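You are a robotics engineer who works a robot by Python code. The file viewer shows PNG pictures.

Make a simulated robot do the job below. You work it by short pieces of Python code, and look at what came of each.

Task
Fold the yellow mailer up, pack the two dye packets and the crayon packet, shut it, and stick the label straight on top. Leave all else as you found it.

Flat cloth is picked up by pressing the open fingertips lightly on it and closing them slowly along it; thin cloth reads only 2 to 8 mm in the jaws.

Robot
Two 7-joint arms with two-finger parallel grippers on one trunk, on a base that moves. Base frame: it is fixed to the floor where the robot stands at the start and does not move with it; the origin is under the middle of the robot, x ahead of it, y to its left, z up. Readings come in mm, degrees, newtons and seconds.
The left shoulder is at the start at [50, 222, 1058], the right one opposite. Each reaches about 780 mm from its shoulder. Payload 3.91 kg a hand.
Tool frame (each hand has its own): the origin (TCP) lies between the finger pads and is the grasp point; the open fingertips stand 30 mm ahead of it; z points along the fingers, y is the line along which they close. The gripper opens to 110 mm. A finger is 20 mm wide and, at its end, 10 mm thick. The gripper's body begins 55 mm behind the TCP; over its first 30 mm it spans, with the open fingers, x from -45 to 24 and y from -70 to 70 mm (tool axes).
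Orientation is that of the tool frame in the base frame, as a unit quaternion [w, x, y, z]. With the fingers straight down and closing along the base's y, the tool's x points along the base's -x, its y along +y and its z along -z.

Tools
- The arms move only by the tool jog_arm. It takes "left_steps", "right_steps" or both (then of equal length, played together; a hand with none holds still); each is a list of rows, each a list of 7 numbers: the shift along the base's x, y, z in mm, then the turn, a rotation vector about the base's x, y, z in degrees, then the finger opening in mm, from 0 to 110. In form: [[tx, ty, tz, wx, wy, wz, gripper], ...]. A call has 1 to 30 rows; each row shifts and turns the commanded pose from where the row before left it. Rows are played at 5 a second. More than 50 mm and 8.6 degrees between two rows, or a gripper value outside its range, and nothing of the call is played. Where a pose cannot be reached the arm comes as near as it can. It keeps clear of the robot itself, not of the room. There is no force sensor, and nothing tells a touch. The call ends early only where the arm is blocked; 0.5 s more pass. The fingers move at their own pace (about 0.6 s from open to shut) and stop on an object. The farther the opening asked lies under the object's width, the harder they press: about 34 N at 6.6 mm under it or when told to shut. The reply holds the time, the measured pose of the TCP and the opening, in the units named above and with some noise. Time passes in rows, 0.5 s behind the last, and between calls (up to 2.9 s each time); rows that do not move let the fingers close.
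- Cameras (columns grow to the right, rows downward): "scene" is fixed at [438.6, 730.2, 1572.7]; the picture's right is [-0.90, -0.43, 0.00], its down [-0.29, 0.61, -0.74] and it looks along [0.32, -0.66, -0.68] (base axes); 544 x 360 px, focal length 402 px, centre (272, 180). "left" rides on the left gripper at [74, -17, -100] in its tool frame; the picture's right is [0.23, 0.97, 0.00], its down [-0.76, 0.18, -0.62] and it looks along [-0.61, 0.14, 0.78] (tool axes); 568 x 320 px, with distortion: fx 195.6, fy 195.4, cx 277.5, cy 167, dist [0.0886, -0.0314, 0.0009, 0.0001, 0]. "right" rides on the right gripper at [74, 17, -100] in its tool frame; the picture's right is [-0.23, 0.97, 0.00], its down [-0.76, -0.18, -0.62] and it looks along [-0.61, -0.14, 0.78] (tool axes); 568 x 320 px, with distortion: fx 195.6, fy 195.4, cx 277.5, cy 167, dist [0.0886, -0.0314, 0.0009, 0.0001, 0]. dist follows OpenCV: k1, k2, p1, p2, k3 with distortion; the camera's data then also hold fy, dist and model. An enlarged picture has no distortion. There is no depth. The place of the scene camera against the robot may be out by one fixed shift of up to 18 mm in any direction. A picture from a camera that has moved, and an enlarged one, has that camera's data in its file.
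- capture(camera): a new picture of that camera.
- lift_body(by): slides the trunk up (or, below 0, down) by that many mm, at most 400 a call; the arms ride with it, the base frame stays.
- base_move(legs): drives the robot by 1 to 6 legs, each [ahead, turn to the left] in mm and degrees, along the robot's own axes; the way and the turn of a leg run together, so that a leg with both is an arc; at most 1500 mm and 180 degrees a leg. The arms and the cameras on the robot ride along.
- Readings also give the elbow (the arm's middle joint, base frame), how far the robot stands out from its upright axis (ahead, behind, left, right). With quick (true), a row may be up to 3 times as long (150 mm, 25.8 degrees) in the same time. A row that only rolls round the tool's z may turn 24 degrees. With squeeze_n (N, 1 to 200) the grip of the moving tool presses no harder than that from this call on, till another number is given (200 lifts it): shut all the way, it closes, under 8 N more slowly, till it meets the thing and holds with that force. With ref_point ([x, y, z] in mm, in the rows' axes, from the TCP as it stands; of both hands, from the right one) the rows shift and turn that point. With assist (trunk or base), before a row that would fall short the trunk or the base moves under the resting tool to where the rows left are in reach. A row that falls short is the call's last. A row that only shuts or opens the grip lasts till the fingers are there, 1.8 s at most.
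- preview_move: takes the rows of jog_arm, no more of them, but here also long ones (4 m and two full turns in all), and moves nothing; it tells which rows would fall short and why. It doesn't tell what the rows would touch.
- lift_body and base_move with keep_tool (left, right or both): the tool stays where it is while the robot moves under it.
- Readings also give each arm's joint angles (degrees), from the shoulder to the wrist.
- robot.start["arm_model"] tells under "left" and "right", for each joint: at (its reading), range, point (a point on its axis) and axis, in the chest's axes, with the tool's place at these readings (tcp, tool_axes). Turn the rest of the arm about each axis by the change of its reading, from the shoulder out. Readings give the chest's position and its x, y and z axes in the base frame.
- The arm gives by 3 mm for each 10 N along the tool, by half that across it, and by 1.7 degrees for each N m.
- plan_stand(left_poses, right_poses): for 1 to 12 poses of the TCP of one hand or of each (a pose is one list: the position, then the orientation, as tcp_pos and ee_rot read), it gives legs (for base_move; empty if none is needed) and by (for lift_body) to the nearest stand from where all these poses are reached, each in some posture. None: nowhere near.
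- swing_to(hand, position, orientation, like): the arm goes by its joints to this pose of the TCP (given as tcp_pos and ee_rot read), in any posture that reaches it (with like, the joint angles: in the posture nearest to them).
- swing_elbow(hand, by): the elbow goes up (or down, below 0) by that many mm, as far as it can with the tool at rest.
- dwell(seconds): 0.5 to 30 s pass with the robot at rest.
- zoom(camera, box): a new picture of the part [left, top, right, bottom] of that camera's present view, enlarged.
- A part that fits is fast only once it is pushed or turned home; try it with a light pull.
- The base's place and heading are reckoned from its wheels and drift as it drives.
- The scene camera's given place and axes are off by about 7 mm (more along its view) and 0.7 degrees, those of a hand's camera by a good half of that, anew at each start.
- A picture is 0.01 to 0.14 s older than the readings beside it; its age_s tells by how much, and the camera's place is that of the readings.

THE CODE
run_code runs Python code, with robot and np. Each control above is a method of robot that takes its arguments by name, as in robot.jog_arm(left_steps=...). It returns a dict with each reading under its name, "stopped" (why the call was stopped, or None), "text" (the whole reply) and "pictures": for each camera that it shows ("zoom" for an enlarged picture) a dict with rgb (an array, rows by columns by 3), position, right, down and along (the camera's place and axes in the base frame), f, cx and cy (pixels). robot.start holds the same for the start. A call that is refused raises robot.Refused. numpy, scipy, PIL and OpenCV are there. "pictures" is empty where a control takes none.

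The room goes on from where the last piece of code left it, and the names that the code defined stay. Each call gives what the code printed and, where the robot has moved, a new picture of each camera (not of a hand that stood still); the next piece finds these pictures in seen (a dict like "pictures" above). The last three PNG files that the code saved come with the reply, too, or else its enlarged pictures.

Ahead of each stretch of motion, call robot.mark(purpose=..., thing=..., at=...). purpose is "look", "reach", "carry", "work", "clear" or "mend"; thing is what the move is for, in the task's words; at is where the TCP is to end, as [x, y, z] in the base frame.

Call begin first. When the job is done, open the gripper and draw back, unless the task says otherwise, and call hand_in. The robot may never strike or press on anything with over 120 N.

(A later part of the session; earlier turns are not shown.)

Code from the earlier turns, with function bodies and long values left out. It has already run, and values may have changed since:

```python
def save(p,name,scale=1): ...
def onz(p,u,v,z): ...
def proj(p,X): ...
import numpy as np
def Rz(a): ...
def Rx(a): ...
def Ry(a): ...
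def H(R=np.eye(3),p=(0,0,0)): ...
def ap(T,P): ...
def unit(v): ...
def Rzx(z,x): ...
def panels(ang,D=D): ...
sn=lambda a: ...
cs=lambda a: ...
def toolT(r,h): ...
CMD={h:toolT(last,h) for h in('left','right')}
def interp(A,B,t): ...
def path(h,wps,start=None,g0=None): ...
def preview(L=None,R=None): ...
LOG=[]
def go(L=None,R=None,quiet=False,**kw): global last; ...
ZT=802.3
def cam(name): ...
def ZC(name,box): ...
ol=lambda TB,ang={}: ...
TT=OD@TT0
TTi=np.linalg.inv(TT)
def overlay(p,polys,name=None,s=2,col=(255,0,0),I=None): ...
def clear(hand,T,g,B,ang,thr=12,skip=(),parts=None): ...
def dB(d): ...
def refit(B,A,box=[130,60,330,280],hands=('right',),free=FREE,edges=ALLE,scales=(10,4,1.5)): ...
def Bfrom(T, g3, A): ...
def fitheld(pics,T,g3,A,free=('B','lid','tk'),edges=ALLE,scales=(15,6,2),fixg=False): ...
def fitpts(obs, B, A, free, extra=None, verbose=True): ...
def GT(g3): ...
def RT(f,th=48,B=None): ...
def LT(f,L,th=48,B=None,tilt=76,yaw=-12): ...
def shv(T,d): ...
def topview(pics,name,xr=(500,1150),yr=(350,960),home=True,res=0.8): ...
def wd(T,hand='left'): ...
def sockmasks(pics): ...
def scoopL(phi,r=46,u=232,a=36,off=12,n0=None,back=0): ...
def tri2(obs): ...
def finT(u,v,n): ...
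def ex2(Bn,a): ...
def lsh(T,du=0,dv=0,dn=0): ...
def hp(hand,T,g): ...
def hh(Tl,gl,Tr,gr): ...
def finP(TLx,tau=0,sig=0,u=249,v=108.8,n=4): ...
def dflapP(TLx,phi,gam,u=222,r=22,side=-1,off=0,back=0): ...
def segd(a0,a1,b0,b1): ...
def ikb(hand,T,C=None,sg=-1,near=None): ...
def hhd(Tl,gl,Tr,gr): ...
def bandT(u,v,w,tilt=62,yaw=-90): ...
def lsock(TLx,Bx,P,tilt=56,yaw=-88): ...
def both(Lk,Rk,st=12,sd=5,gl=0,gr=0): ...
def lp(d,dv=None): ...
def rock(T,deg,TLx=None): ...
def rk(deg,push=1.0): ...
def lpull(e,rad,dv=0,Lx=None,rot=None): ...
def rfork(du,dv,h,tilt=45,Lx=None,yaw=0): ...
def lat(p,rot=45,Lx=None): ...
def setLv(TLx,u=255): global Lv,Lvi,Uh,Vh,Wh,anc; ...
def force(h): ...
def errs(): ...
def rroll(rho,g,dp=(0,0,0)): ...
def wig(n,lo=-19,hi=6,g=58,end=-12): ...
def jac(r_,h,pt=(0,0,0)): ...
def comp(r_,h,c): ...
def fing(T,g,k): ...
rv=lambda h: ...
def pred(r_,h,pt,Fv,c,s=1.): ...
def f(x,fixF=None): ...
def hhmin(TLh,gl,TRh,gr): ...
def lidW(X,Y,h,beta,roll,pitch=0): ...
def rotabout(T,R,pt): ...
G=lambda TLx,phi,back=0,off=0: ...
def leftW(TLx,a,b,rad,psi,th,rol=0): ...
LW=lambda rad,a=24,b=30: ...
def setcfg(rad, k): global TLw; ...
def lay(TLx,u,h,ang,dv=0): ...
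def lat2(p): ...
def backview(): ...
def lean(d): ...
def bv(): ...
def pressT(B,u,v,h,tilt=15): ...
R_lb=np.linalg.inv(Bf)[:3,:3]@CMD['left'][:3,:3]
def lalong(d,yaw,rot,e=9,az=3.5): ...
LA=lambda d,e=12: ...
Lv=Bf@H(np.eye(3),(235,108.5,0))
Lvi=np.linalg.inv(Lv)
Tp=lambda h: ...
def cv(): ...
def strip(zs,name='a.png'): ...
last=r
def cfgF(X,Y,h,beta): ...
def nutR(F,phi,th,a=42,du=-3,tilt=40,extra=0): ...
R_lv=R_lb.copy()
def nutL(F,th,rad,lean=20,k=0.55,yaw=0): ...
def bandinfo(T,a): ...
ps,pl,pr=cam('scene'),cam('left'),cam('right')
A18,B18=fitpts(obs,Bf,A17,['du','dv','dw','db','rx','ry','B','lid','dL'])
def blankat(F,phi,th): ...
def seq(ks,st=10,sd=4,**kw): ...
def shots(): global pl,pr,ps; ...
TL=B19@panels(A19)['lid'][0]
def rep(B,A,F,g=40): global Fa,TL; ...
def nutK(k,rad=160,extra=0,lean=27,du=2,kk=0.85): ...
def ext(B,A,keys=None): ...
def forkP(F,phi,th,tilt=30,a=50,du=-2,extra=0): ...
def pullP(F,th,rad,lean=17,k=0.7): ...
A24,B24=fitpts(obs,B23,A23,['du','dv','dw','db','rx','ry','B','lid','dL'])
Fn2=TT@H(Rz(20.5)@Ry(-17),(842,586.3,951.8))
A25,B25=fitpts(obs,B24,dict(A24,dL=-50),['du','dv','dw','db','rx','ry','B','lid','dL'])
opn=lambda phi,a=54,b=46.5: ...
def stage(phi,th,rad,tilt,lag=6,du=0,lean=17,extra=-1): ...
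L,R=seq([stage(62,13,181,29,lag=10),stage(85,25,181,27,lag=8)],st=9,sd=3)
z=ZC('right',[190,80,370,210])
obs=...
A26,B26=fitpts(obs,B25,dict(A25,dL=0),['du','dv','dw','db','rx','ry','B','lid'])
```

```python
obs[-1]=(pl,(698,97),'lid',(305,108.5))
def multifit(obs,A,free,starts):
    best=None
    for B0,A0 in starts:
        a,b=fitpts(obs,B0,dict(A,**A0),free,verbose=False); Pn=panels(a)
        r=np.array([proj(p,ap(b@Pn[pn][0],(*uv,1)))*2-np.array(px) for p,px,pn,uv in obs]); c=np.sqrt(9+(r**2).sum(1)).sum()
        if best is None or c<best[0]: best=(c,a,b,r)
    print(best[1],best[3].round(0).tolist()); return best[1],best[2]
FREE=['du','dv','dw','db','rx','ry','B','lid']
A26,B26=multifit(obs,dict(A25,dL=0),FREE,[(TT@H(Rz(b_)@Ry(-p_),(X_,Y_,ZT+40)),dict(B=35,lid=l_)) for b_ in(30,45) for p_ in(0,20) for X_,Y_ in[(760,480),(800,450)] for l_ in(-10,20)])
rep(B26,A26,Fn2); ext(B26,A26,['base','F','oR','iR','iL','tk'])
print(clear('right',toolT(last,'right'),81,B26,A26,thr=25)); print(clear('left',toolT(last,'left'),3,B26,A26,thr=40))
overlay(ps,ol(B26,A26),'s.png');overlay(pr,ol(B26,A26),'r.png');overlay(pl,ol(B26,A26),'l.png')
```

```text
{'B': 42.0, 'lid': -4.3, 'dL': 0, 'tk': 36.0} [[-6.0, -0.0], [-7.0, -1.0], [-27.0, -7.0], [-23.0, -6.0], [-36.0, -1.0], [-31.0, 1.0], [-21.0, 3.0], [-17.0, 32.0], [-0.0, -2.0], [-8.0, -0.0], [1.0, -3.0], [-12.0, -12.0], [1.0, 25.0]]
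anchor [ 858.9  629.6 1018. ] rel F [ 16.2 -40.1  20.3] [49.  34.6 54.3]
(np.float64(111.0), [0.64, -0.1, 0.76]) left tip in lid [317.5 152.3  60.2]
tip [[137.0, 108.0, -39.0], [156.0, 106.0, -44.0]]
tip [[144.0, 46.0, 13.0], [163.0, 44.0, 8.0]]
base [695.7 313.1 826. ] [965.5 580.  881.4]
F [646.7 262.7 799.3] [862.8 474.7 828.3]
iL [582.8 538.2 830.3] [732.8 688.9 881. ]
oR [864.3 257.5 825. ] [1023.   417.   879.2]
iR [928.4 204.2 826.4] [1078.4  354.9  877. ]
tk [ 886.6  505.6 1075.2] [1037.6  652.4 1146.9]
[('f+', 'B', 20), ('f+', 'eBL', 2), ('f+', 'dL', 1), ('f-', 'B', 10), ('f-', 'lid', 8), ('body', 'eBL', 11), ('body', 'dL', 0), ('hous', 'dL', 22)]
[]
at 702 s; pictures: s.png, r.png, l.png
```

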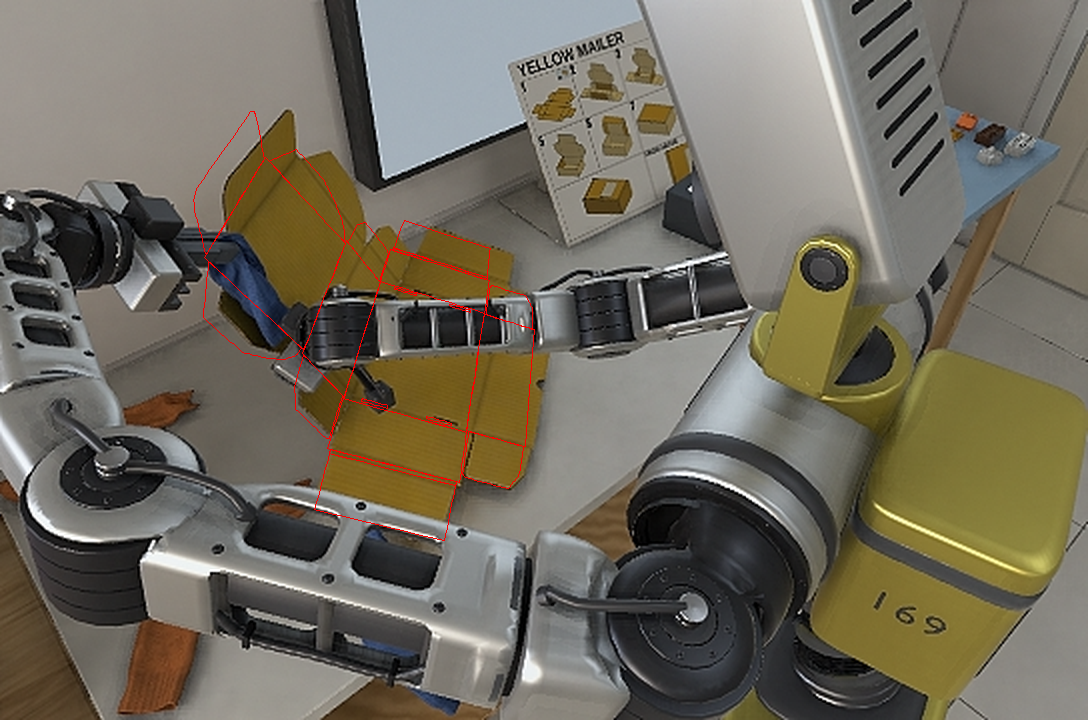

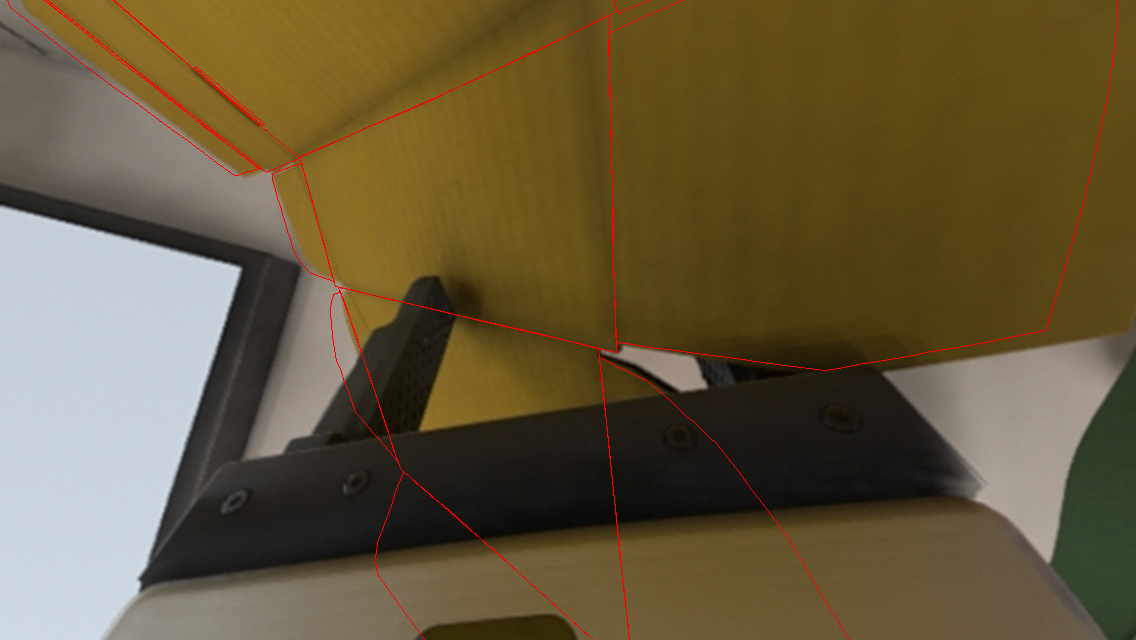

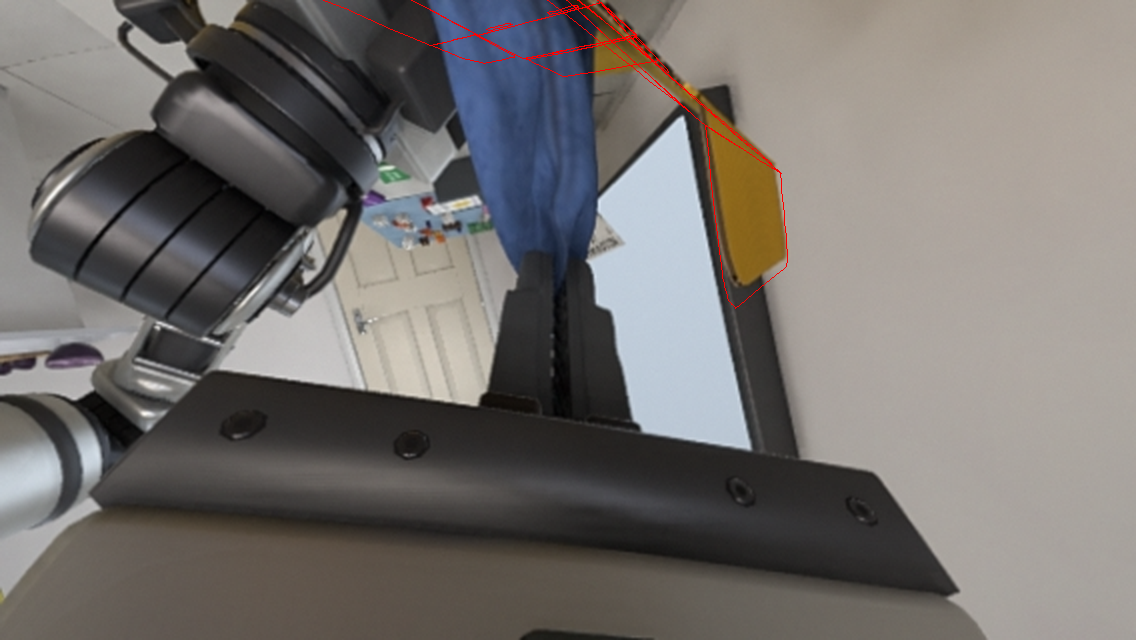

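```python
LvT=TTi@Lv; print(LvT.round(2))
for r in LOG:
    if 'right_tcp_pos' in r or True:
        try:
            if 500<r['t']<640:
                T=Lvi@toolT(r,'right'); Tl=Lvi@toolT(r,'left')
                print(round(r['t']),'R',T[:3,3].round(0),'z',T[:3,2].round(2).tolist(),'y',T[:3,1].round(2).tolist(),'g',r['right_gripper_width'],'L',Tl[:3,3].round(0))
        except Exception as e: pass
```

```text
[[  0.5  -0.9   0.  817.4]
 [  0.9   0.5   0.  588.3]
 [  0.    0.    1.  803.6]
 [  0.    0.    0.    1. ]]
503 R [55. 18. 66.] z [0.74, 0.05, -0.67] y [0.1, 0.98, 0.18] g 58.0 L [ 84.  52. 210.]
504 R [55. 17. 66.] z [0.73, 0.05, -0.68] y [0.1, 0.98, 0.18] g 57.7 L [ 85.  51. 213.]
505 R [54. 16. 67.] z [0.73, 0.05, -0.68] y [0.1, 0.98, 0.18] g 57.6 L [ 82.  50. 218.]
506 R [56. 16. 72.] z [0.74, 0.05, -0.67] y [0.09, 0.98, 0.18] g 57.9 L [ 81.  54. 227.]
506 R [57. 15. 72.] z [0.74, 0.05, -0.67] y [0.09, 0.98, 0.18] g 57.9 L [ 82.  54. 230.]
507 R [56. 14. 74.] z [0.74, 0.05, -0.68] y [0.1, 0.98, 0.18] g 57.9 L [ 81.  54. 234.]
508 R [56. 15. 75.] z [0.73, 0.05, -0.68] y [0.1, 0.98, 0.18] g 58.2 L [ 81.  55. 238.]
529 R [-55.  52. 182.] z [0.72, -0.07, -0.69] y [0.1, 1.0, 0.0] g 58.2 L [111.  52. 219.]
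536 R [ 39. 181. 145.] z [0.57, -0.8, -0.18] y [0.06, 0.26, -0.96] g 52.5 L [111.  51. 219.]
540 R [ 87. 132. 155.] z [0.55, -0.83, -0.07] y [-0.1, 0.01, -0.99] g 0.1 L [116.  50. 221.]
544 R [ 80. 107. 125.] z [0.57, -0.8, -0.17] y [0.06, 0.25, -0.97] g 2.2 L [116.  50. 220.]
546 R [ 32.  97. 106.] z [0.52, -0.59, -0.62] y [0.07, 0.75, -0.66] g 2.4 L [ 74.  28. 164.]
547 R [ 32.  96. 106.] z [0.52, -0.59, -0.62] y [0.07, 0.75, -0.65] g 2.4 L [ 79.  21. 173.]
548 R [ 32.  96. 106.] z [0.53, -0.58, -0.62] y [0.07, 0.75, -0.65] g 2.4 L [ 83.  18. 178.]
549 R [ 33.  97. 108.] z [0.53, -0.59, -0.61] y [0.07, 0.75, -0.66] g 2.4 L [ 85.  13. 186.]
549 R [ 33.  95. 109.] z [0.53, -0.59, -0.61] y [0.07, 0.75, -0.66] g 2.4 L [ 90.  10. 188.]
550 R [ 33.  95. 110.] z [0.53, -0.59, -0.61] y [0.07, 0.75, -0.66] g 2.5 L [ 91.   8. 195.]
551 R [ 31.  95. 110.] z [0.53, -0.59, -0.6] y [0.07, 0.74, -0.67] g 2.6 L [ 90.   8. 197.]
551 R [ 28.  99. 112.] z [0.53, -0.6, -0.6] y [0.07, 0.74, -0.67] g 3.2 L [ 91.   7. 203.]
552 R [ 27. 102. 114.] z [0.54, -0.6, -0.59] y [0.08, 0.73, -0.67] g 3.6 L [ 89.   9. 207.]
558 R [ 23.  69. 126.] z [0.6, 0.04, -0.8] y [0.1, 0.99, 0.13] g 3.9 L [ 89.   8. 206.]
560 R [ 29. 113.  99.] z [0.51, -0.8, -0.31] y [0.05, 0.39, -0.92] g 2.4 L [ 89.   8. 206.]
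563 R [ 23.  68. 126.] z [0.6, 0.04, -0.8] y [0.09, 0.99, 0.12] g 4.2 L [ 89.   8. 206.]
564 R [ 26. 103. 114.] z [0.53, -0.6, -0.59] y [0.08, 0.74, -0.67] g 5.0 L [ 89.   8. 207.]
567 R [ 22.  67. 126.] z [0.6, 0.04, -0.8] y [0.1, 0.99, 0.12] g 4.3 L [ 88.   8. 206.]
572 R [ 23.  67. 126.] z [0.6, 0.05, -0.8] y [0.09, 0.99, 0.13] g 4.9 L [ 88.   8. 206.]
576 R [ 22.  67. 126.] z [0.59, 0.04, -0.8] y [0.1, 0.99, 0.12] g 6.1 L [ 88.   7. 206.]
584 R [-44.  82. 196.] z [0.57, -0.02, -0.82] y [0.09, 1.0, 0.04] g 58.3 L [ 93.  51. 211.]
587 R [ 47.  37. 121.] z [0.93, 0.0, -0.37] y [0.04, 1.0, 0.09] g 25.4 L [ 89.  50. 232.]
590 R [ 76.  39. 128.] z [0.93, -0.0, -0.36] y [0.04, 1.0, 0.09] g 22.4 L [ 85.  52. 247.]
592 R [ 75.  38. 128.] z [0.93, 0.0, -0.37] y [0.04, 1.0, 0.09] g 24.5 L [ 86.  52. 256.]
592 R [ 76.  38. 128.] z [0.93, 0.0, -0.37] y [0.04, 1.0, 0.09] g 24.5 L [ 87.  51. 260.]
593 R [ 77.  38. 129.] z [0.93, 0.0, -0.37] y [0.04, 1.0, 0.09] g 24.3 L [ 89.  51. 266.]
594 R [ 77.  38. 128.] z [0.93, 0.0, -0.36] y [0.03, 1.0, 0.09] g 24.3 L [ 89.  51. 272.]
595 R [ 78.  39. 127.] z [0.93, -0.0, -0.36] y [0.04, 1.0, 0.09] g 24.9 L [ 91.  52. 276.]
595 R [ 78.  38. 128.] z [0.93, 0.0, -0.36] y [0.03, 1.0, 0.09] g 24.9 L [ 92.  52. 280.]
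599 R [ 81.  38. 123.] z [0.93, -0.0, -0.36] y [0.04, 1.0, 0.09] g 23.1 L [137.  51. 274.]
633 R [-23.   3. 117.] z [0.92, 0.15, -0.37] y [-0.13, 0.99, 0.09] g 23.1 L [-11.  19. 260.]
637 R [-189.  -13.  127.] z [0.42, 0.04, -0.9] y [-0.08, 1.0, 0.0] g 0.0 L [ 20.  19. 181.]
at 702 s; pictures: none, as the robot has not moved
```

```python
Tl,Tr=CMD['left'],CMD['right']
print(ap(TTi,Tl[:3,3]),ap(TTi,Tr[:3,3]),(TTi@Tr)[:3,2].round(2))
Tl1=Tl.copy();Tl1[:3,3]+=TT[:3,:3]@np.array([0,-10,-22.])
Tr1=toolT(last,'right')@H(np.eye(3),(0,0,-15)); Tr2=toolT(last,'right')@H(np.eye(3),(5,0,-85))
Fh=TT@H(Rz(58),(818,598,ZT+105))
RLh=TT[:3,:3]@Rz(63)@Ry(-8)@R_lv
Tl3=H(RLh,ap(Fh,(0,0,121))-RLh@np.array([0,0,15.]))
Tr3=Fh@H(Rzx(np.array([0.66,-0.25,-0.71]),np.array([-0.7,-0.1,-0.7])),(-95,45,85))
Tl2=interp(Tl1,Tl3,0.3)
L,R=seq([(Tl1,Tr1,81),(Tl2,Tr2,81),(Tl3,Tr3,60)],st=14,sd=5)
print(len(L),[round(float(hhmin(l[0],3,r[0],r[1]))) for l,r in zip(L,R)]); print(ap(TTi,Tr2[:3,3]),ap(TTi,Tr3[:3,3]))
preview(L,R)
```

```text
[ 816.7  668.5 1125.3] [838.8 584.  948.2] [ 0.8 -0.1 -0.6]
16 [56, 46, 42, 36, 33, 29, 25, 21, 24, 28, 31, 35, 38, 40, 42, 43]
[ 767.7  594.4 1006.5] [729.5 541.3 992.3]
preview 16 rows: every row is in reach
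at 703 s; pictures: scene
```

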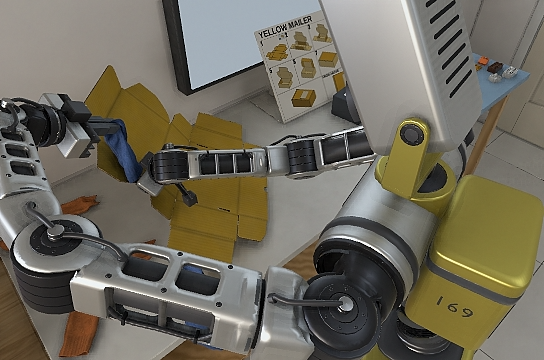

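```python
Tl2=Tl1.copy();Tl2[:3,3]+=TT[:3,:3]@np.array([8,-5,-5.])
Tr3=Fh@H(Rzx(np.array([0.66,-0.25,-0.71]),np.array([-0.7,-0.1,-0.7])),(-120,45,85))
L,R=seq([(Tl1,Tr1,81),(Tl2,Tr2,81),(interp(Tl2,Tl3,0.35),interp(Tr2,Tr3,0.75),70),(Tl3,Tr3,60)],st=16,sd=6)
print(len(L),[round(float(hhmin(l[0],3,r[0],r[1]))) for l,r in zip(L,R)])
robot.mark(purpose='mend',thing='sock caught in the mailer',at=R[-1][0][:3,3].tolist())
go(L,R); shots()
```

```text
16 [56, 46, 46, 45, 46, 46, 47, 57, 68, 78, 87, 96, 88, 79, 71, 63]
>> left joints allow a turn about the tool's z of: [310.0, -80.0]
>> right joints allow a turn about the tool's z of: [100.0, -280.0]
left tcp [ 980.2  254.  1036.6] err [-0.4 -0.8 -1.3] rot err [-0.3  0.   0.1] grip 2.9 q [114.2, 23.4, -125.6, 81.0, -35.3, 29.3, 124.6]
right tcp [859.6 212.7 991.1] err [-0.9  1.4 -0.2] rot err [-0.2  0.2 -0.3] grip 59.8 q [42.3, 18.1, -45.8, 122.6, 22.4, -96.9, 17.8]
t 706.2 chest [409.1, 301.7, 1154.6] stopped None
at 707 s; pictures: scene, right, left, s.png, l.png, r.png
```

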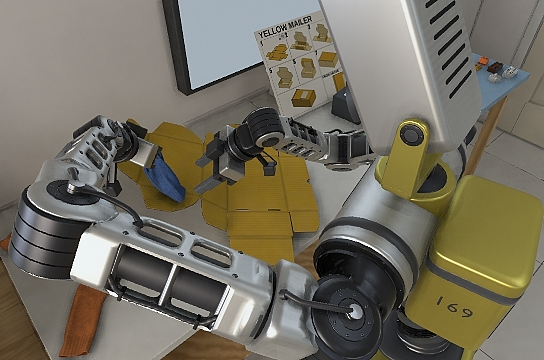

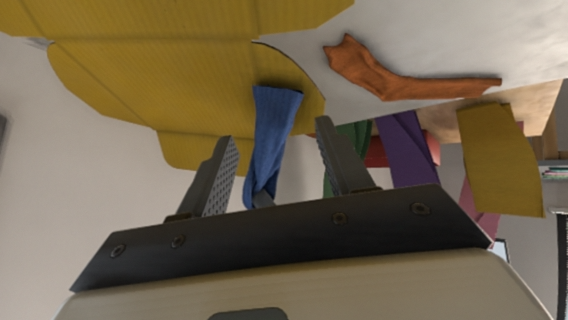

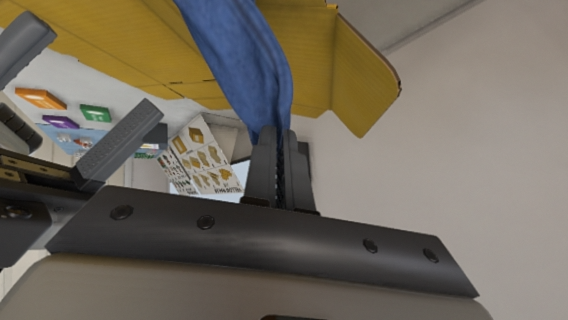

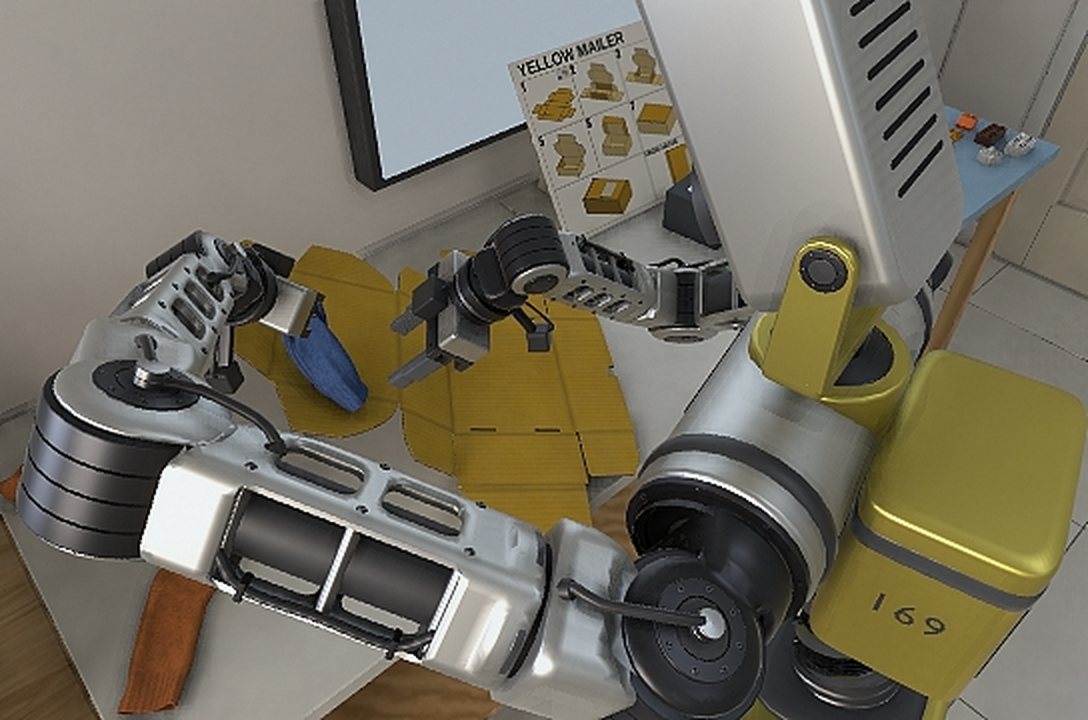

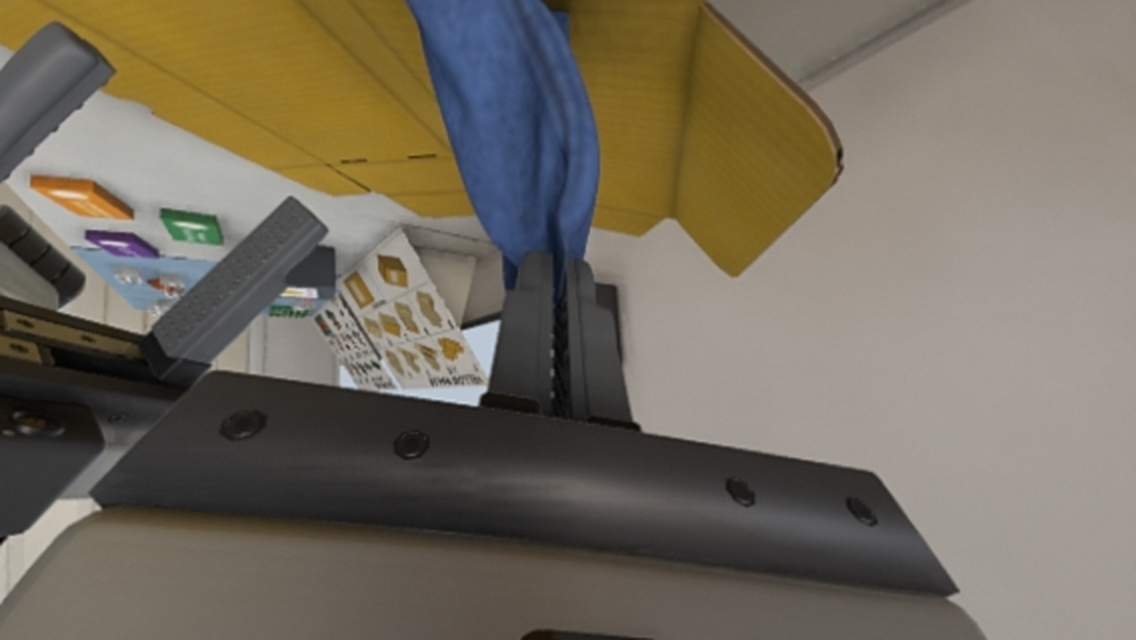

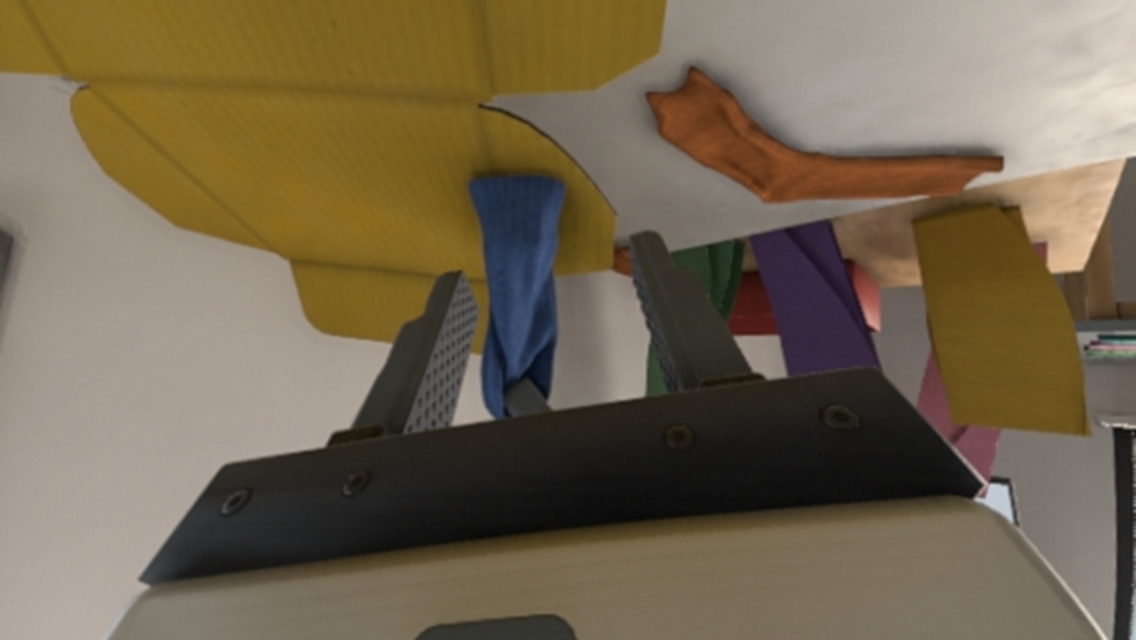

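```python
obs=[(ps,(483,430),'base',(40.4,111.5)),(ps,(547,430),'base',(-40.4,111.5)),(ps,(400,403),'lid',(156.5,108.5)),(ps,(315,244),'dR',(275.5,-177)),(ps,(358,254),'dR',(221.5,-177)),
(pl,(706,3),'lid',(305,108.5)),(pl,(672,217),'lid',(305,-108.5)),(pl,(640,236),'dR',(275.5,-177)),(pl,(353,161),'base',(-40.4,-111.5)),(pl,(422,156),'base',(40.4,-111.5)),
(pr,(479,105),'lid',(156.5,108.5)),(pr,(613,270),'dL',(275.5,177)),(pr,(616,214),'dL',(221.5,177)),(pr,(88,85),'lid',(156.5,-108.5)),(pr,(175,226),'dR',(275.5,-177))]
A27,B27=multifit(obs,dict(A18,dL=0),FREE+['dL'],[(B18,{})])
rep(B27,A27,Fh); ext(B27,A27,['base','F','iR','iL'])
print('tab',ap(TTi@B27,(40,283,0)))
def lidT(X,Y,h,beta,roll=8,pitch=0): return TT@H(Rz(beta)@Ry(-pitch)@Rx(roll),(X,Y,ZT+h))@H(np.eye(3),(-235,-108.5,0))
def lal(TLx,d,yaw=45,rot=55,e=15,az=0):
    p=np.array([238,108.5,0])+d*np.array([cs(e)*cs(az),cs(e)*sn(az),sn(e)])
    R=Rx(-8)@Rz(yaw)@Ry(rot)@Rz(24)@R_lb
    return TLx@H(R,p-R@np.array([0,0,15.]))
for beta in(45,55,63,72):
  for X,Y in[(800,500),(830,500),(800,560),(780,520)]:
    TLx=lidT(X,Y,32,beta); Bx=TLx@np.linalg.inv(panels(dict(B=0,lid=0))['lid'][0])
    tab=ap(TTi@Bx,(40,283,0)); far=ap(TTi@Bx,np.array([(71,-280,0),(-71,-280,0),(375,-100,0),(-150,-187,0),(-71,280,0)]))
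    print(beta,X,Y,'R',[round(wd(dflapP(TLx,140,g,u=228),'right')) for g in(15,30,40)],'L',[round(wd(lal(TLx,170,yw),'left')) for yw in(45,65)],'tab',tab[:2].round(0),far[:,:2].round(0).tolist())
```

```text
{'B': 17.3, 'lid': -16.2, 'dL': 10.8, 'tk': 36} [[-3.0, -17.0], [-5.0, -8.0], [-6.0, -18.0], [15.0, -6.0], [9.0, -9.0], [1.0, 0.0], [-2.0, -0.0], [-2.0, -0.0], [5.0, -3.0], [2.0, 10.0], [2.0, -14.0], [3.0, -1.0], [3.0, 4.0], [-1.0, -1.0], [13.0, -4.0]]
anchor [825.3 579.9 902. ] rel F [  0.6 -16.   -7.1] [-11.5 -15.8  -5.3]
(np.float64(126.0), [0.56, -0.23, 0.79]) left tip in lid [277.6 128.3 117.4]
tip [[151.0, 181.0, 79.0], [169.0, 185.0, 88.0]]
tip [[156.0, 123.0, 94.0], [174.0, 127.0, 103.0]]
base [632.7 212.7 792.9] [909.8 475.5 838.7]
F [587.2 156.4 773.1] [813.5 358.8 799.1]
iL [510.1 416.7 802.4] [658.5 573.1 841.5]
iR [884.  115.1 790.1] [1032.5  271.5  829.2]
tab [575.8 551.8 833.6]
45 800 500 R [565, 520, 492] L [561, 529] tab [540. 484.] [[956.0, 112.0], [856.0, 12.0], [1045.0, 453.0], [735.0, 21.0], [464.0, 404.0]]
45 830 500 R [593, 547, 519] L [589, 556] tab [570. 484.] [[986.0, 112.0], [886.0, 12.0], [1075.0, 453.0], [765.0, 21.0], [494.0, 404.0]]
45 800 560 R [577, 530, 502] L [572, 533] tab [540. 544.] [[956.0, 172.0], [856.0, 72.0], [1045.0, 513.0], [735.0, 81.0], [464.0, 464.0]]
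45 780 520 R [550, 504, 477] L [546, 511] tab [520. 504.] [[936.0, 132.0], [836.0, 32.0], [1025.0, 473.0], [715.0, 41.0], [444.0, 424.0]]
55 800 500 R [597, 554, 526] L [524, 502] tab [547. 439.] [[1021.0, 145.0], [940.0, 29.0], [1049.0, 496.0], [819.0, 17.0], [485.0, 347.0]]
55 830 500 R [625, 582, 554] L [551, 529] tab [577. 439.] [[1051.0, 145.0], [970.0, 29.0], [1079.0, 496.0], [849.0, 17.0], [515.0, 347.0]]
55 800 560 R [610, 565, 536] L [535, 505] tab [547. 499.] [[1021.0, 205.0], [940.0, 89.0], [1049.0, 556.0], [819.0, 77.0], [485.0, 407.0]]
55 780 520 R [582, 539, 511] L [509, 484] tab [527. 459.] [[1001.0, 165.0], [920.0, 49.0], [1029.0, 516.0], [799.0, 37.0], [465.0, 367.0]]
63 800 500 R [621, 580, 554] L [495, 483] tab [558. 405.] [[1068.0, 179.0], [1004.0, 53.0], [1048.0, 531.0], [886.0, 24.0], [510.0, 304.0]]
63 830 500 R [649, 608, 581] L [523, 510] tab [588. 405.] [[1098.0, 179.0], [1034.0, 53.0], [1078.0, 531.0], [916.0, 24.0], [540.0, 304.0]]
63 800 560 R [635, 592, 564] L [505, 485] tab [558. 465.] [[1068.0, 239.0], [1004.0, 113.0], [1048.0, 591.0], [886.0, 84.0], [510.0, 364.0]]
63 780 520 R [607, 565, 539] L [480, 465] tab [538. 425.] [[1048.0, 199.0], [984.0, 73.0], [1028.0, 551.0], [866.0, 44.0], [490.0, 324.0]]
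72 800 500 R [646, 609, 584] L [465, 465] tab [575. 368.] [[1115.0, 225.0], [1071.0, 90.0], [1040.0, 569.0], [959.0, 43.0], [544.0, 261.0]]
72 830 500 R [673, 637, 612] L [492, 492] tab [605. 368.] [[1145.0, 225.0], [1101.0, 90.0], [1070.0, 569.0], [989.0, 43.0], [574.0, 261.0]]
72 800 560 R [662, 622, 595] L [473, 465] tab [575. 428.] [[1115.0, 285.0], [1071.0, 150.0], [1040.0, 629.0], [959.0, 103.0], [544.0, 321.0]]
72 780 520 R [632, 594, 569] L [450, 446] tab [555. 388.] [[1095.0, 245.0], [1051.0, 110.0], [1020.0, 589.0], [939.0, 63.0], [524.0, 281.0]]
at 707 s; pictures: none, as the robot has not moved
```

```python
ps,pl,pr=cam('scene'),cam('left'),cam('right')
overlay(ps,ol(B27,A27),'s.png');overlay(pr,ol(B27,A27),'r.png');overlay(pl,ol(B27,A27),'l.png')
```

```text
at 710 s; pictures: s.png, r.png, l.png
```

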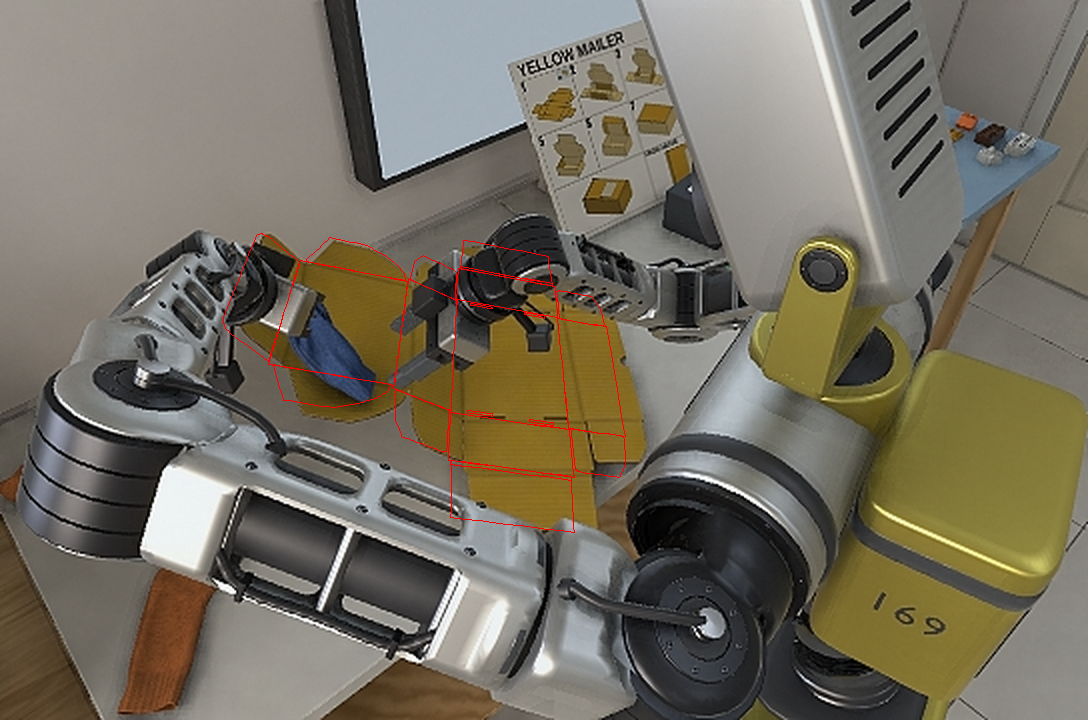

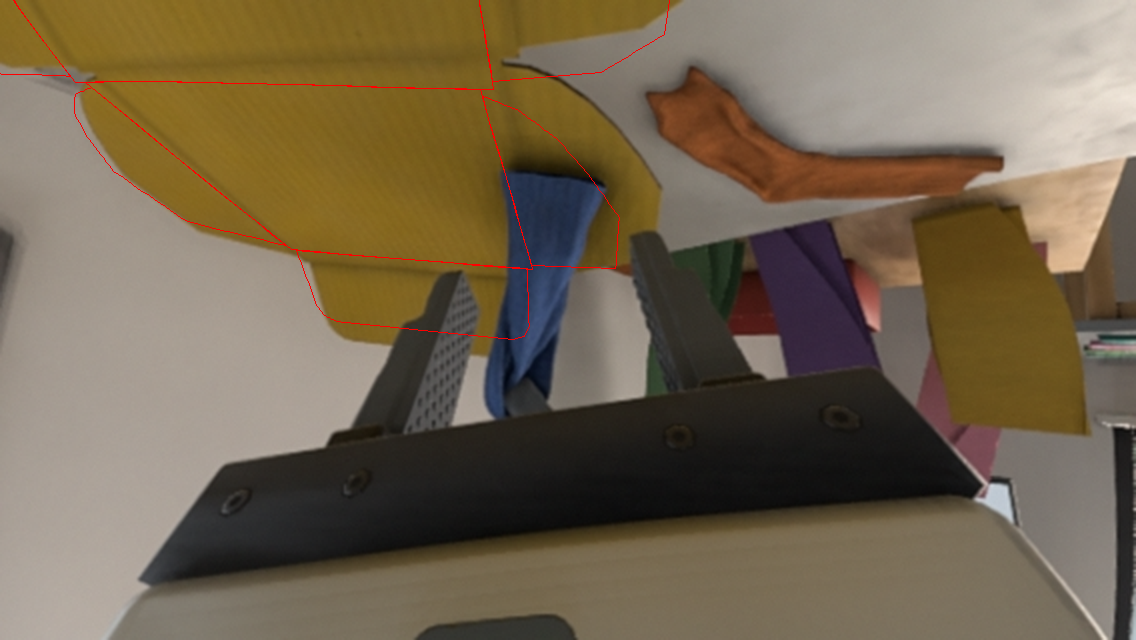

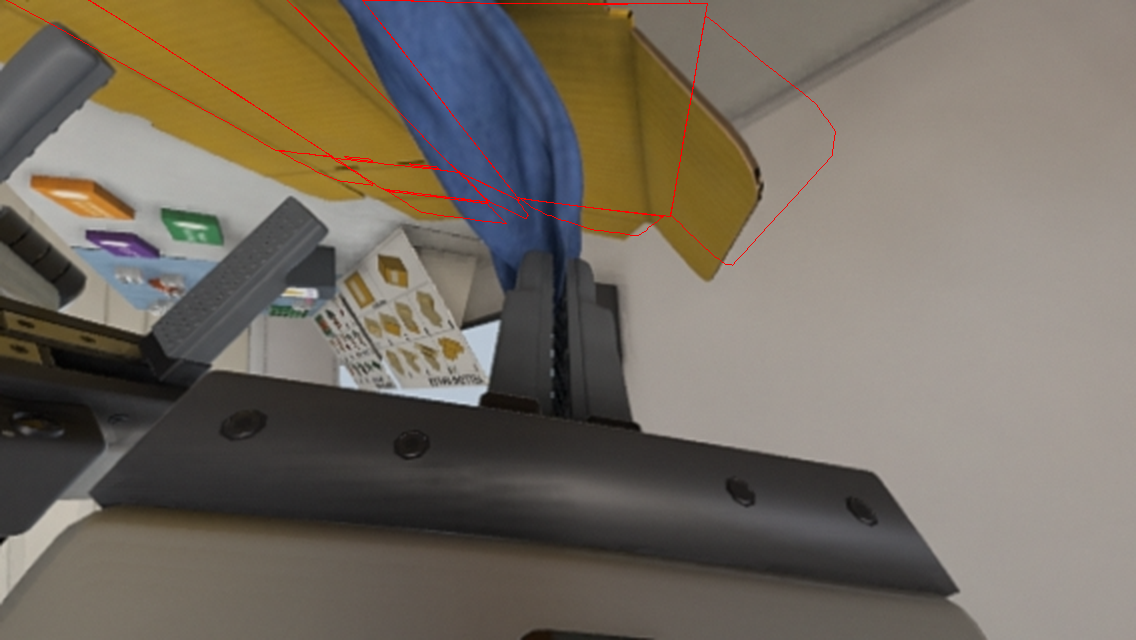

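```python
obs=[(ps,(492,418),'base',(40.4,111.5)),(ps,(556,418),'base',(-40.4,111.5)),(ps,(410,389),'lid',(156.5,108.5)),(ps,(336,240),'dR',(275.5,-177)),(ps,(304,417),'dL',(275.5,177)),(ps,(360,421),'dL',(221.5,177)),
(pl,(631,11),'lid',(305,108.5)),(pl,(652,221),'lid',(305,-108.5)),(pl,(626,239),'dR',(275.5,-177)),(pl,(346,168),'base',(-40.4,-111.5)),(pl,(411,162),'base',(40.4,-111.5)),
(pr,(502,63),'lid',(156.5,108.5)),(pr,(661,187),'dL',(221.5,177)),(pr,(96,77),'lid',(156.5,-108.5)),(pr,(198,231),'dR',(275.5,-177))]
A27,B27=multifit(obs,dict(A18,dL=0),FREE+['dL'],[(B18,{})])
rep(B27,A27,Fh); ext(B27,A27,['base','F','iR','iL'])
pr2=cam('right'); overlay(pr2,ol(B27,A27),'r.png')
```

```text
{'B': 34.5, 'lid': -19.9, 'dL': -5.7, 'tk': 36} [[2.0, -0.0], [2.0, -1.0], [1.0, 1.0], [-3.0, 1.0], [-2.0, -1.0], [-8.0, 4.0], [1.0, -1.0], [3.0, 3.0], [3.0, 1.0], [1.0, -0.0], [1.0, -1.0], [-1.0, -0.0], [4.0, 1.0], [-9.0, -4.0], [0.0, -0.0]]
anchor [792.8 573.5 915. ] rel F [  1.8 -20.2  -4. ] [-34.1   8.4   7.7]
(np.float64(117.0), [0.55, -0.49, 0.68]) left tip in lid [305.4 106.7  93.8]
tip [[179.0, 164.0, 63.0], [198.0, 168.0, 70.0]]
tip [[182.0, 107.0, 80.0], [201.0, 110.0, 87.0]]
base [614.4 210.2 812.4] [895.  471.2 837.5]
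F [571.2 149.2 805. ] [803.2 345.6 822.6]
iL [485.9 399.6 826.8] [632.8 561.  844.1]
iR [876.7 120.5 805.8] [1023.5  281.8  823.1]
at 713 s; pictures: r.png
```

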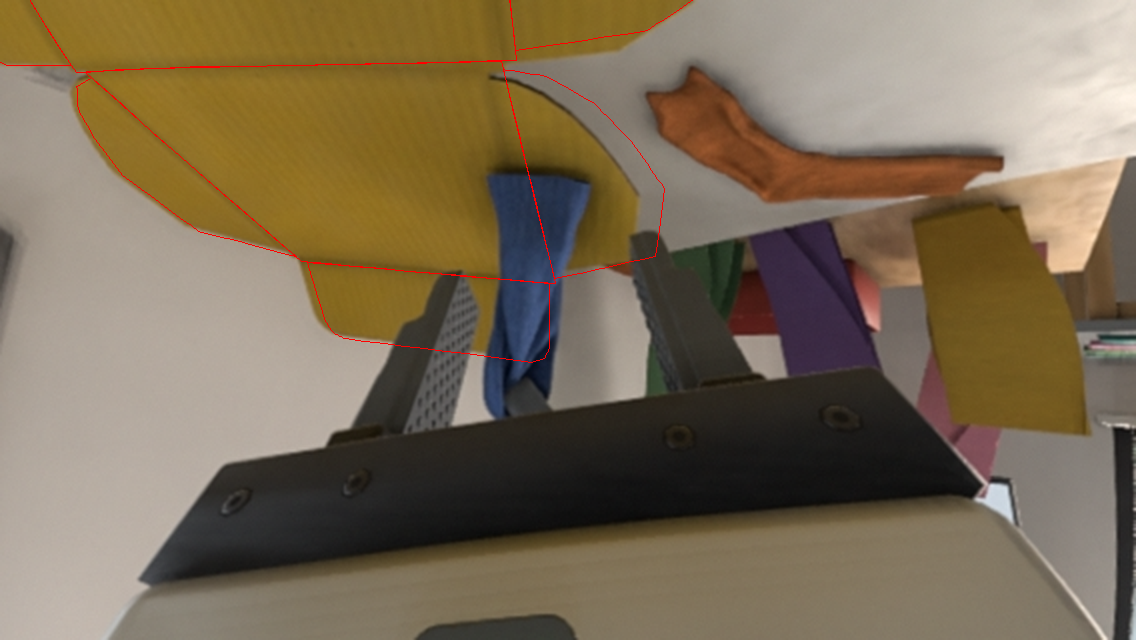

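```python
TLm=TT@H(Rz(54.5)@Ry(-19)@Rx(1.5),(799,575,913))@H(np.eye(3),(-235,-108.5,0))
Am=dict(A27,dL=0); Bm=TLm@np.linalg.inv(panels(Am)['lid'][0])
GAM=30;UU=243
def grp(TLx,phi,back=0,off=0,r=22): return dflapP(TLx,phi,GAM,u=UU,r=r,back=back,off=off)
W=[grp(TLm,45,back=85,off=-10),grp(TLm,22,back=62,off=6),grp(TLm,18,back=0,off=6)]
for T in W: print(round(wd(T,'right')),clear('right',T,52,Bm,Am,thr=18),round(hhmin(CMD['left'],3,T,52)),ap(np.linalg.inv(TLm)@T,np.array([[0,26,30],[0,-26,30.]])).round(0).tolist())
R=path('right',[(W[0],55,30,8),(W[1],52,20,6),(W[2],52,14)])
print(len(R),[clear('right',T,g,Bm,Am,thr=8) for T,g in R]); preview(None,R)
```

```text
335 [] 63 [[200.0, 187.0, 56.0], [200.0, 151.0, 93.0]]
427 [('f+', 'dL', 17)] 73 [[212.0, 191.0, -1.0], [212.0, 171.0, 47.0]]
465 [('f+', 'dL', 11), ('cam', 'eBL', 8)] 41 [[243.0, 139.0, -24.0], [243.0, 123.0, 26.0]]
13 [[], [], [], [], [], [], [], [], [('f+', 'dL', 7)], [('f+', 'dL', 7)], [], [], [('cam', 'eBL', 8)]]
preview 13 rows: every row is in reach
at 713 s; pictures: scene
```

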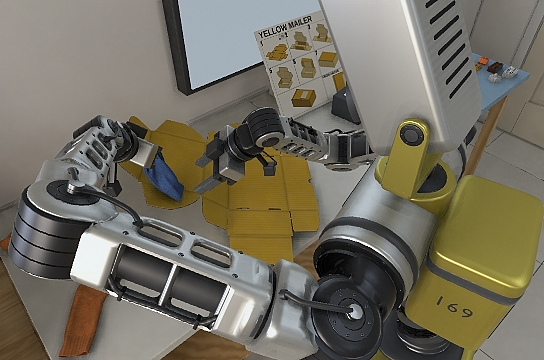

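```python
W=[grp(TLm,42,back=100,off=0),grp(TLm,18,back=72,off=18),grp(TLm,18,back=4,off=7)]
R=path('right',[(W[0],55,34,8),(W[1],54,22,7),(W[2],54,15)])
print(len(R),[clear('right',T,g,Bm,Am,thr=12) for T,g in R])
robot.mark(purpose='mend',thing='dust flap with the caught sock',at=R[-1][0][:3,3].tolist())
go(None,R); shots()
```

```text
14 [[], [], [], [], [], [], [], [], [], [], [], [], [], [('cam', 'eBL', 11)]]
>> right joints allow a turn about the tool's z of: [160.0, -250.0]
left tcp [ 980.3  253.8 1036.7] err [-0.3 -1.  -1.2] rot err [-0.2  0.1 -0.1] grip 2.9 q [114.6, 23.1, -126.6, 80.9, -33.3, 28.9, 123.1]
right tcp [922.8 266.4 919.1] err [ 2.1 -0.9  0. ] rot err [ 0.3 -0.  -0.1] grip 53.8 q [43.7, -0.4, -79.5, 83.0, -40.9, -94.5, 24.7]
t 715.8 chest [409.1, 301.6, 1155.1] stopped None
at 716 s; pictures: scene, right, s.png, l.png, r.png
```

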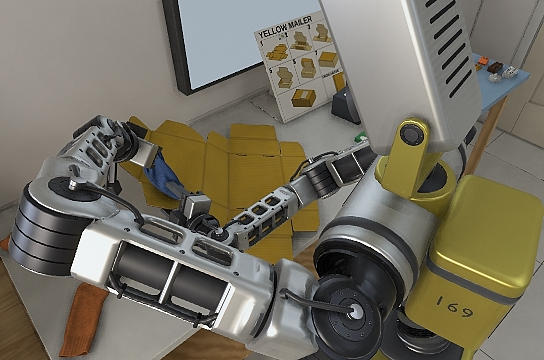

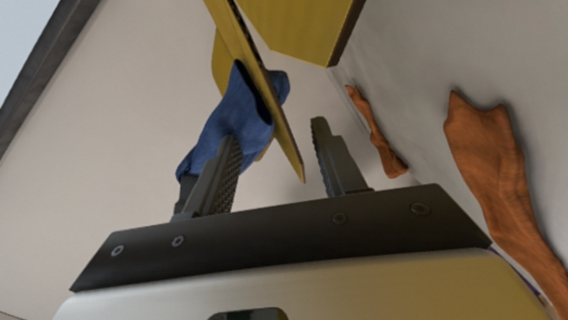

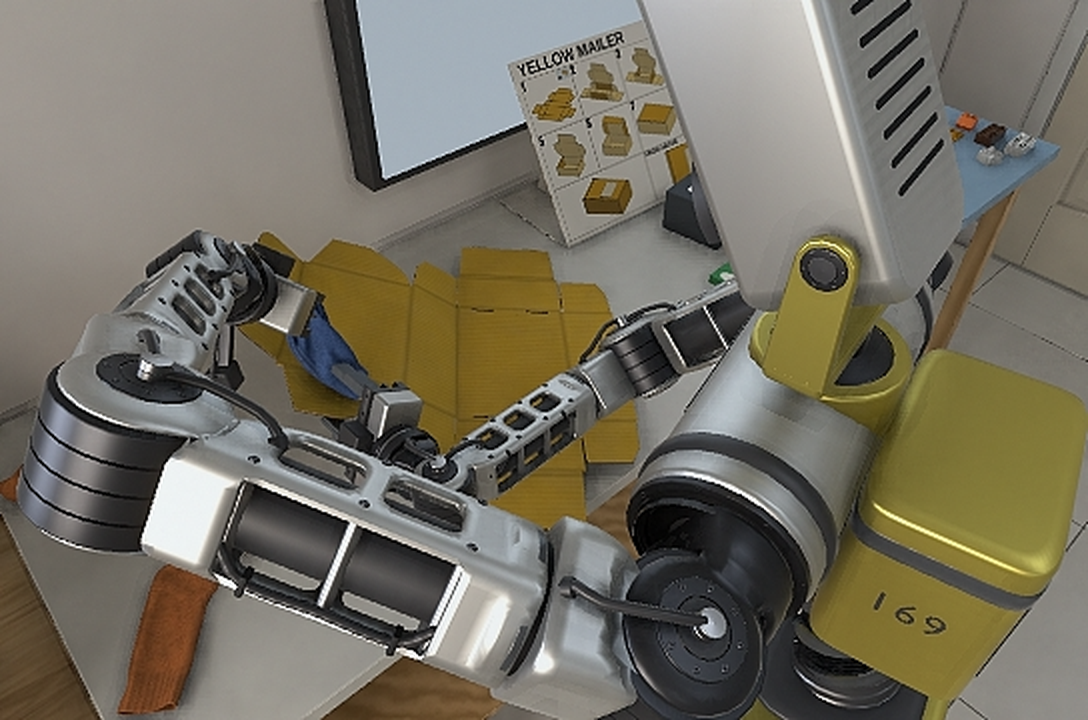

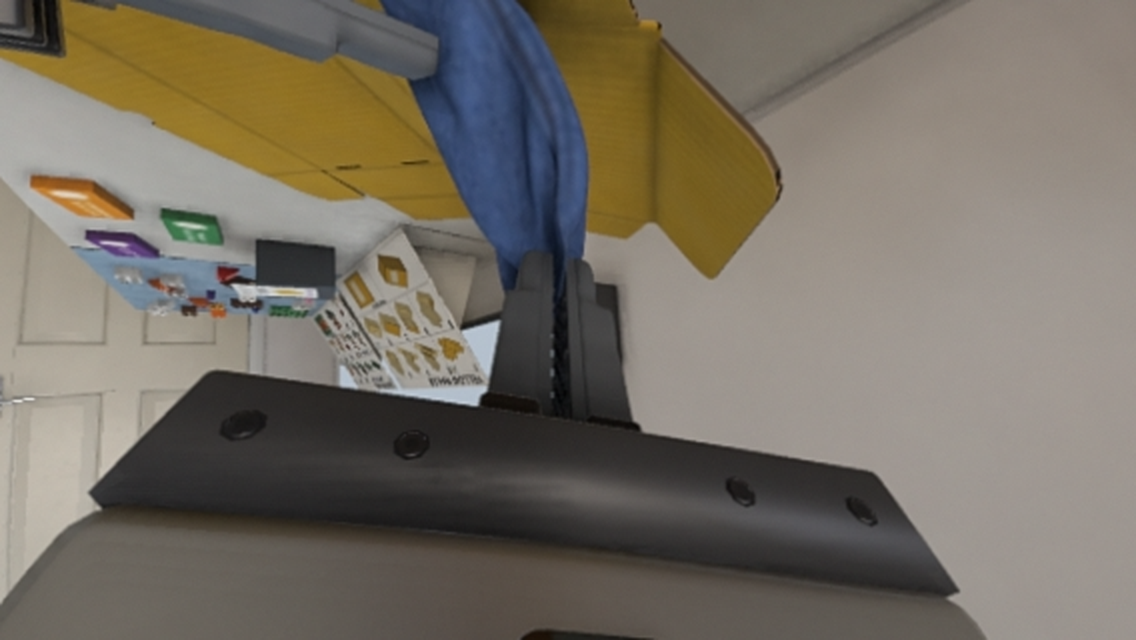

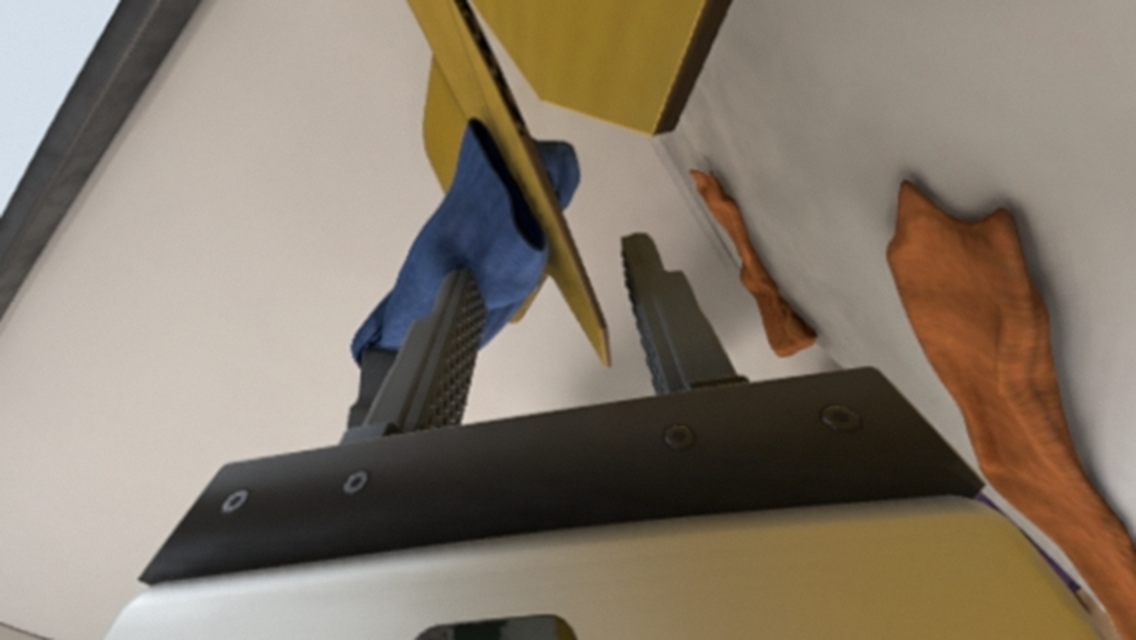

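```python
obs=[(ps,(482,308),'base',(40.4,-111.5)),(ps,(535,311),'base',(-40.4,-111.5)),(ps,(463,247),'iR',(71,-280)),(ps,(333,239),'dR',(275.5,-177)),(ps,(293,410),'dL',(275.5,177)),(ps,(412,284),'lid',(156.5,-108.5)),
(pl,(661,22),'lid',(305,108.5)),(pl,(654,221),'lid',(305,-108.5)),(pl,(626,239),'dR',(275.5,-177)),(pl,(348,167),'base',(-40.4,-111.5)),(pl,(414,162),'base',(40.4,-111.5)),
(pr,(609,366),'dL',(275.5,177)),(pr,(604,327),'dL',(221.5,177))]
A28,B28=multifit(obs,dict(A27,dL=0),FREE+['dL'],[(B27,{})])
rep(B28,A28,Fh)
def ray(p,u,v):
    a=onz(p,u,v,900.);b=onz(p,u,v,800.);c=np.array(p['position'],float);d=unit(a-c)
    if d@np.array(p['along'])<0: d=-d
    return c,d
def onplane(p,px,T,w=0):
    c,d=ray(p,px[0]/2,px[1]/2);Ti=np.linalg.inv(T);c=ap(Ti,c);d=Ti[:3,:3]@d;return c+d*(w-c[2])/d[2]
for px in[(473,122),(545,245)]: print(onplane(pr,px,TL,4))
for px in[(358,397),(375,380)]: print(onplane(ps,px,TL,4))
for u_ in range(215,300,15):
    print(u_,[np.round(proj(pr,ap(TL,(u_,140,w_)))*2).tolist() for w_ in(0,20,40)])
overlay(pr,ol(B28,A28),'r.png')
z=ZC('scene',[130,150,220,225]); save(z,'s.png',2)
```

```text
{'B': 34.5, 'lid': -20.7, 'dL': -2.7, 'tk': 36} [[3.0, 2.0], [5.0, 0.0], [2.0, 1.0], [3.0, -0.0], [2.0, -0.0], [2.0, 0.0], [1.0, -1.0], [3.0, 2.0], [3.0, -0.0], [1.0, 1.0], [2.0, -0.0], [2.0, -0.0], [0.0, 0.0]]
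anchor [808.5 573.2 909.7] rel F [  1.5 -18.9  -6.1] [-26.   -5.1   2.4]
(np.float64(120.0), [0.54, -0.38, 0.75]) left tip in lid [296.  120.5 102.9]
tip [[229.0, 145.0, -22.0], [246.0, 155.0, -19.0]]
tip [[230.0, 128.0, 29.0], [246.0, 139.0, 32.0]]
Traceback (most recent call last):
  File "code268", line 7, in ray
    a=onz(p,u,v,900.);b=onz(p,u,v,800.);c=np.array(p['position'],float);d=unit(a-c)
  File "code3", line 12, in onz
    o,d=ray(p,u,v); return o+d*(z-o[2])/d[2]
        ~~~^^^^^^^
  File "code268", line 7, in ray
    a=onz(p,u,v,900.);b=onz(p,u,v,800.);c=np.array(p['position'],float);d=unit(a-c)
  File "code3", line 12, in onz
    o,d=ray(p,u,v); return o+d*(z-o[2])/d[2]
        ~~~^^^^^^^
RecursionError: maximum recursion depth exceeded
at 716 s; pictures: none, as the robot has not moved
```

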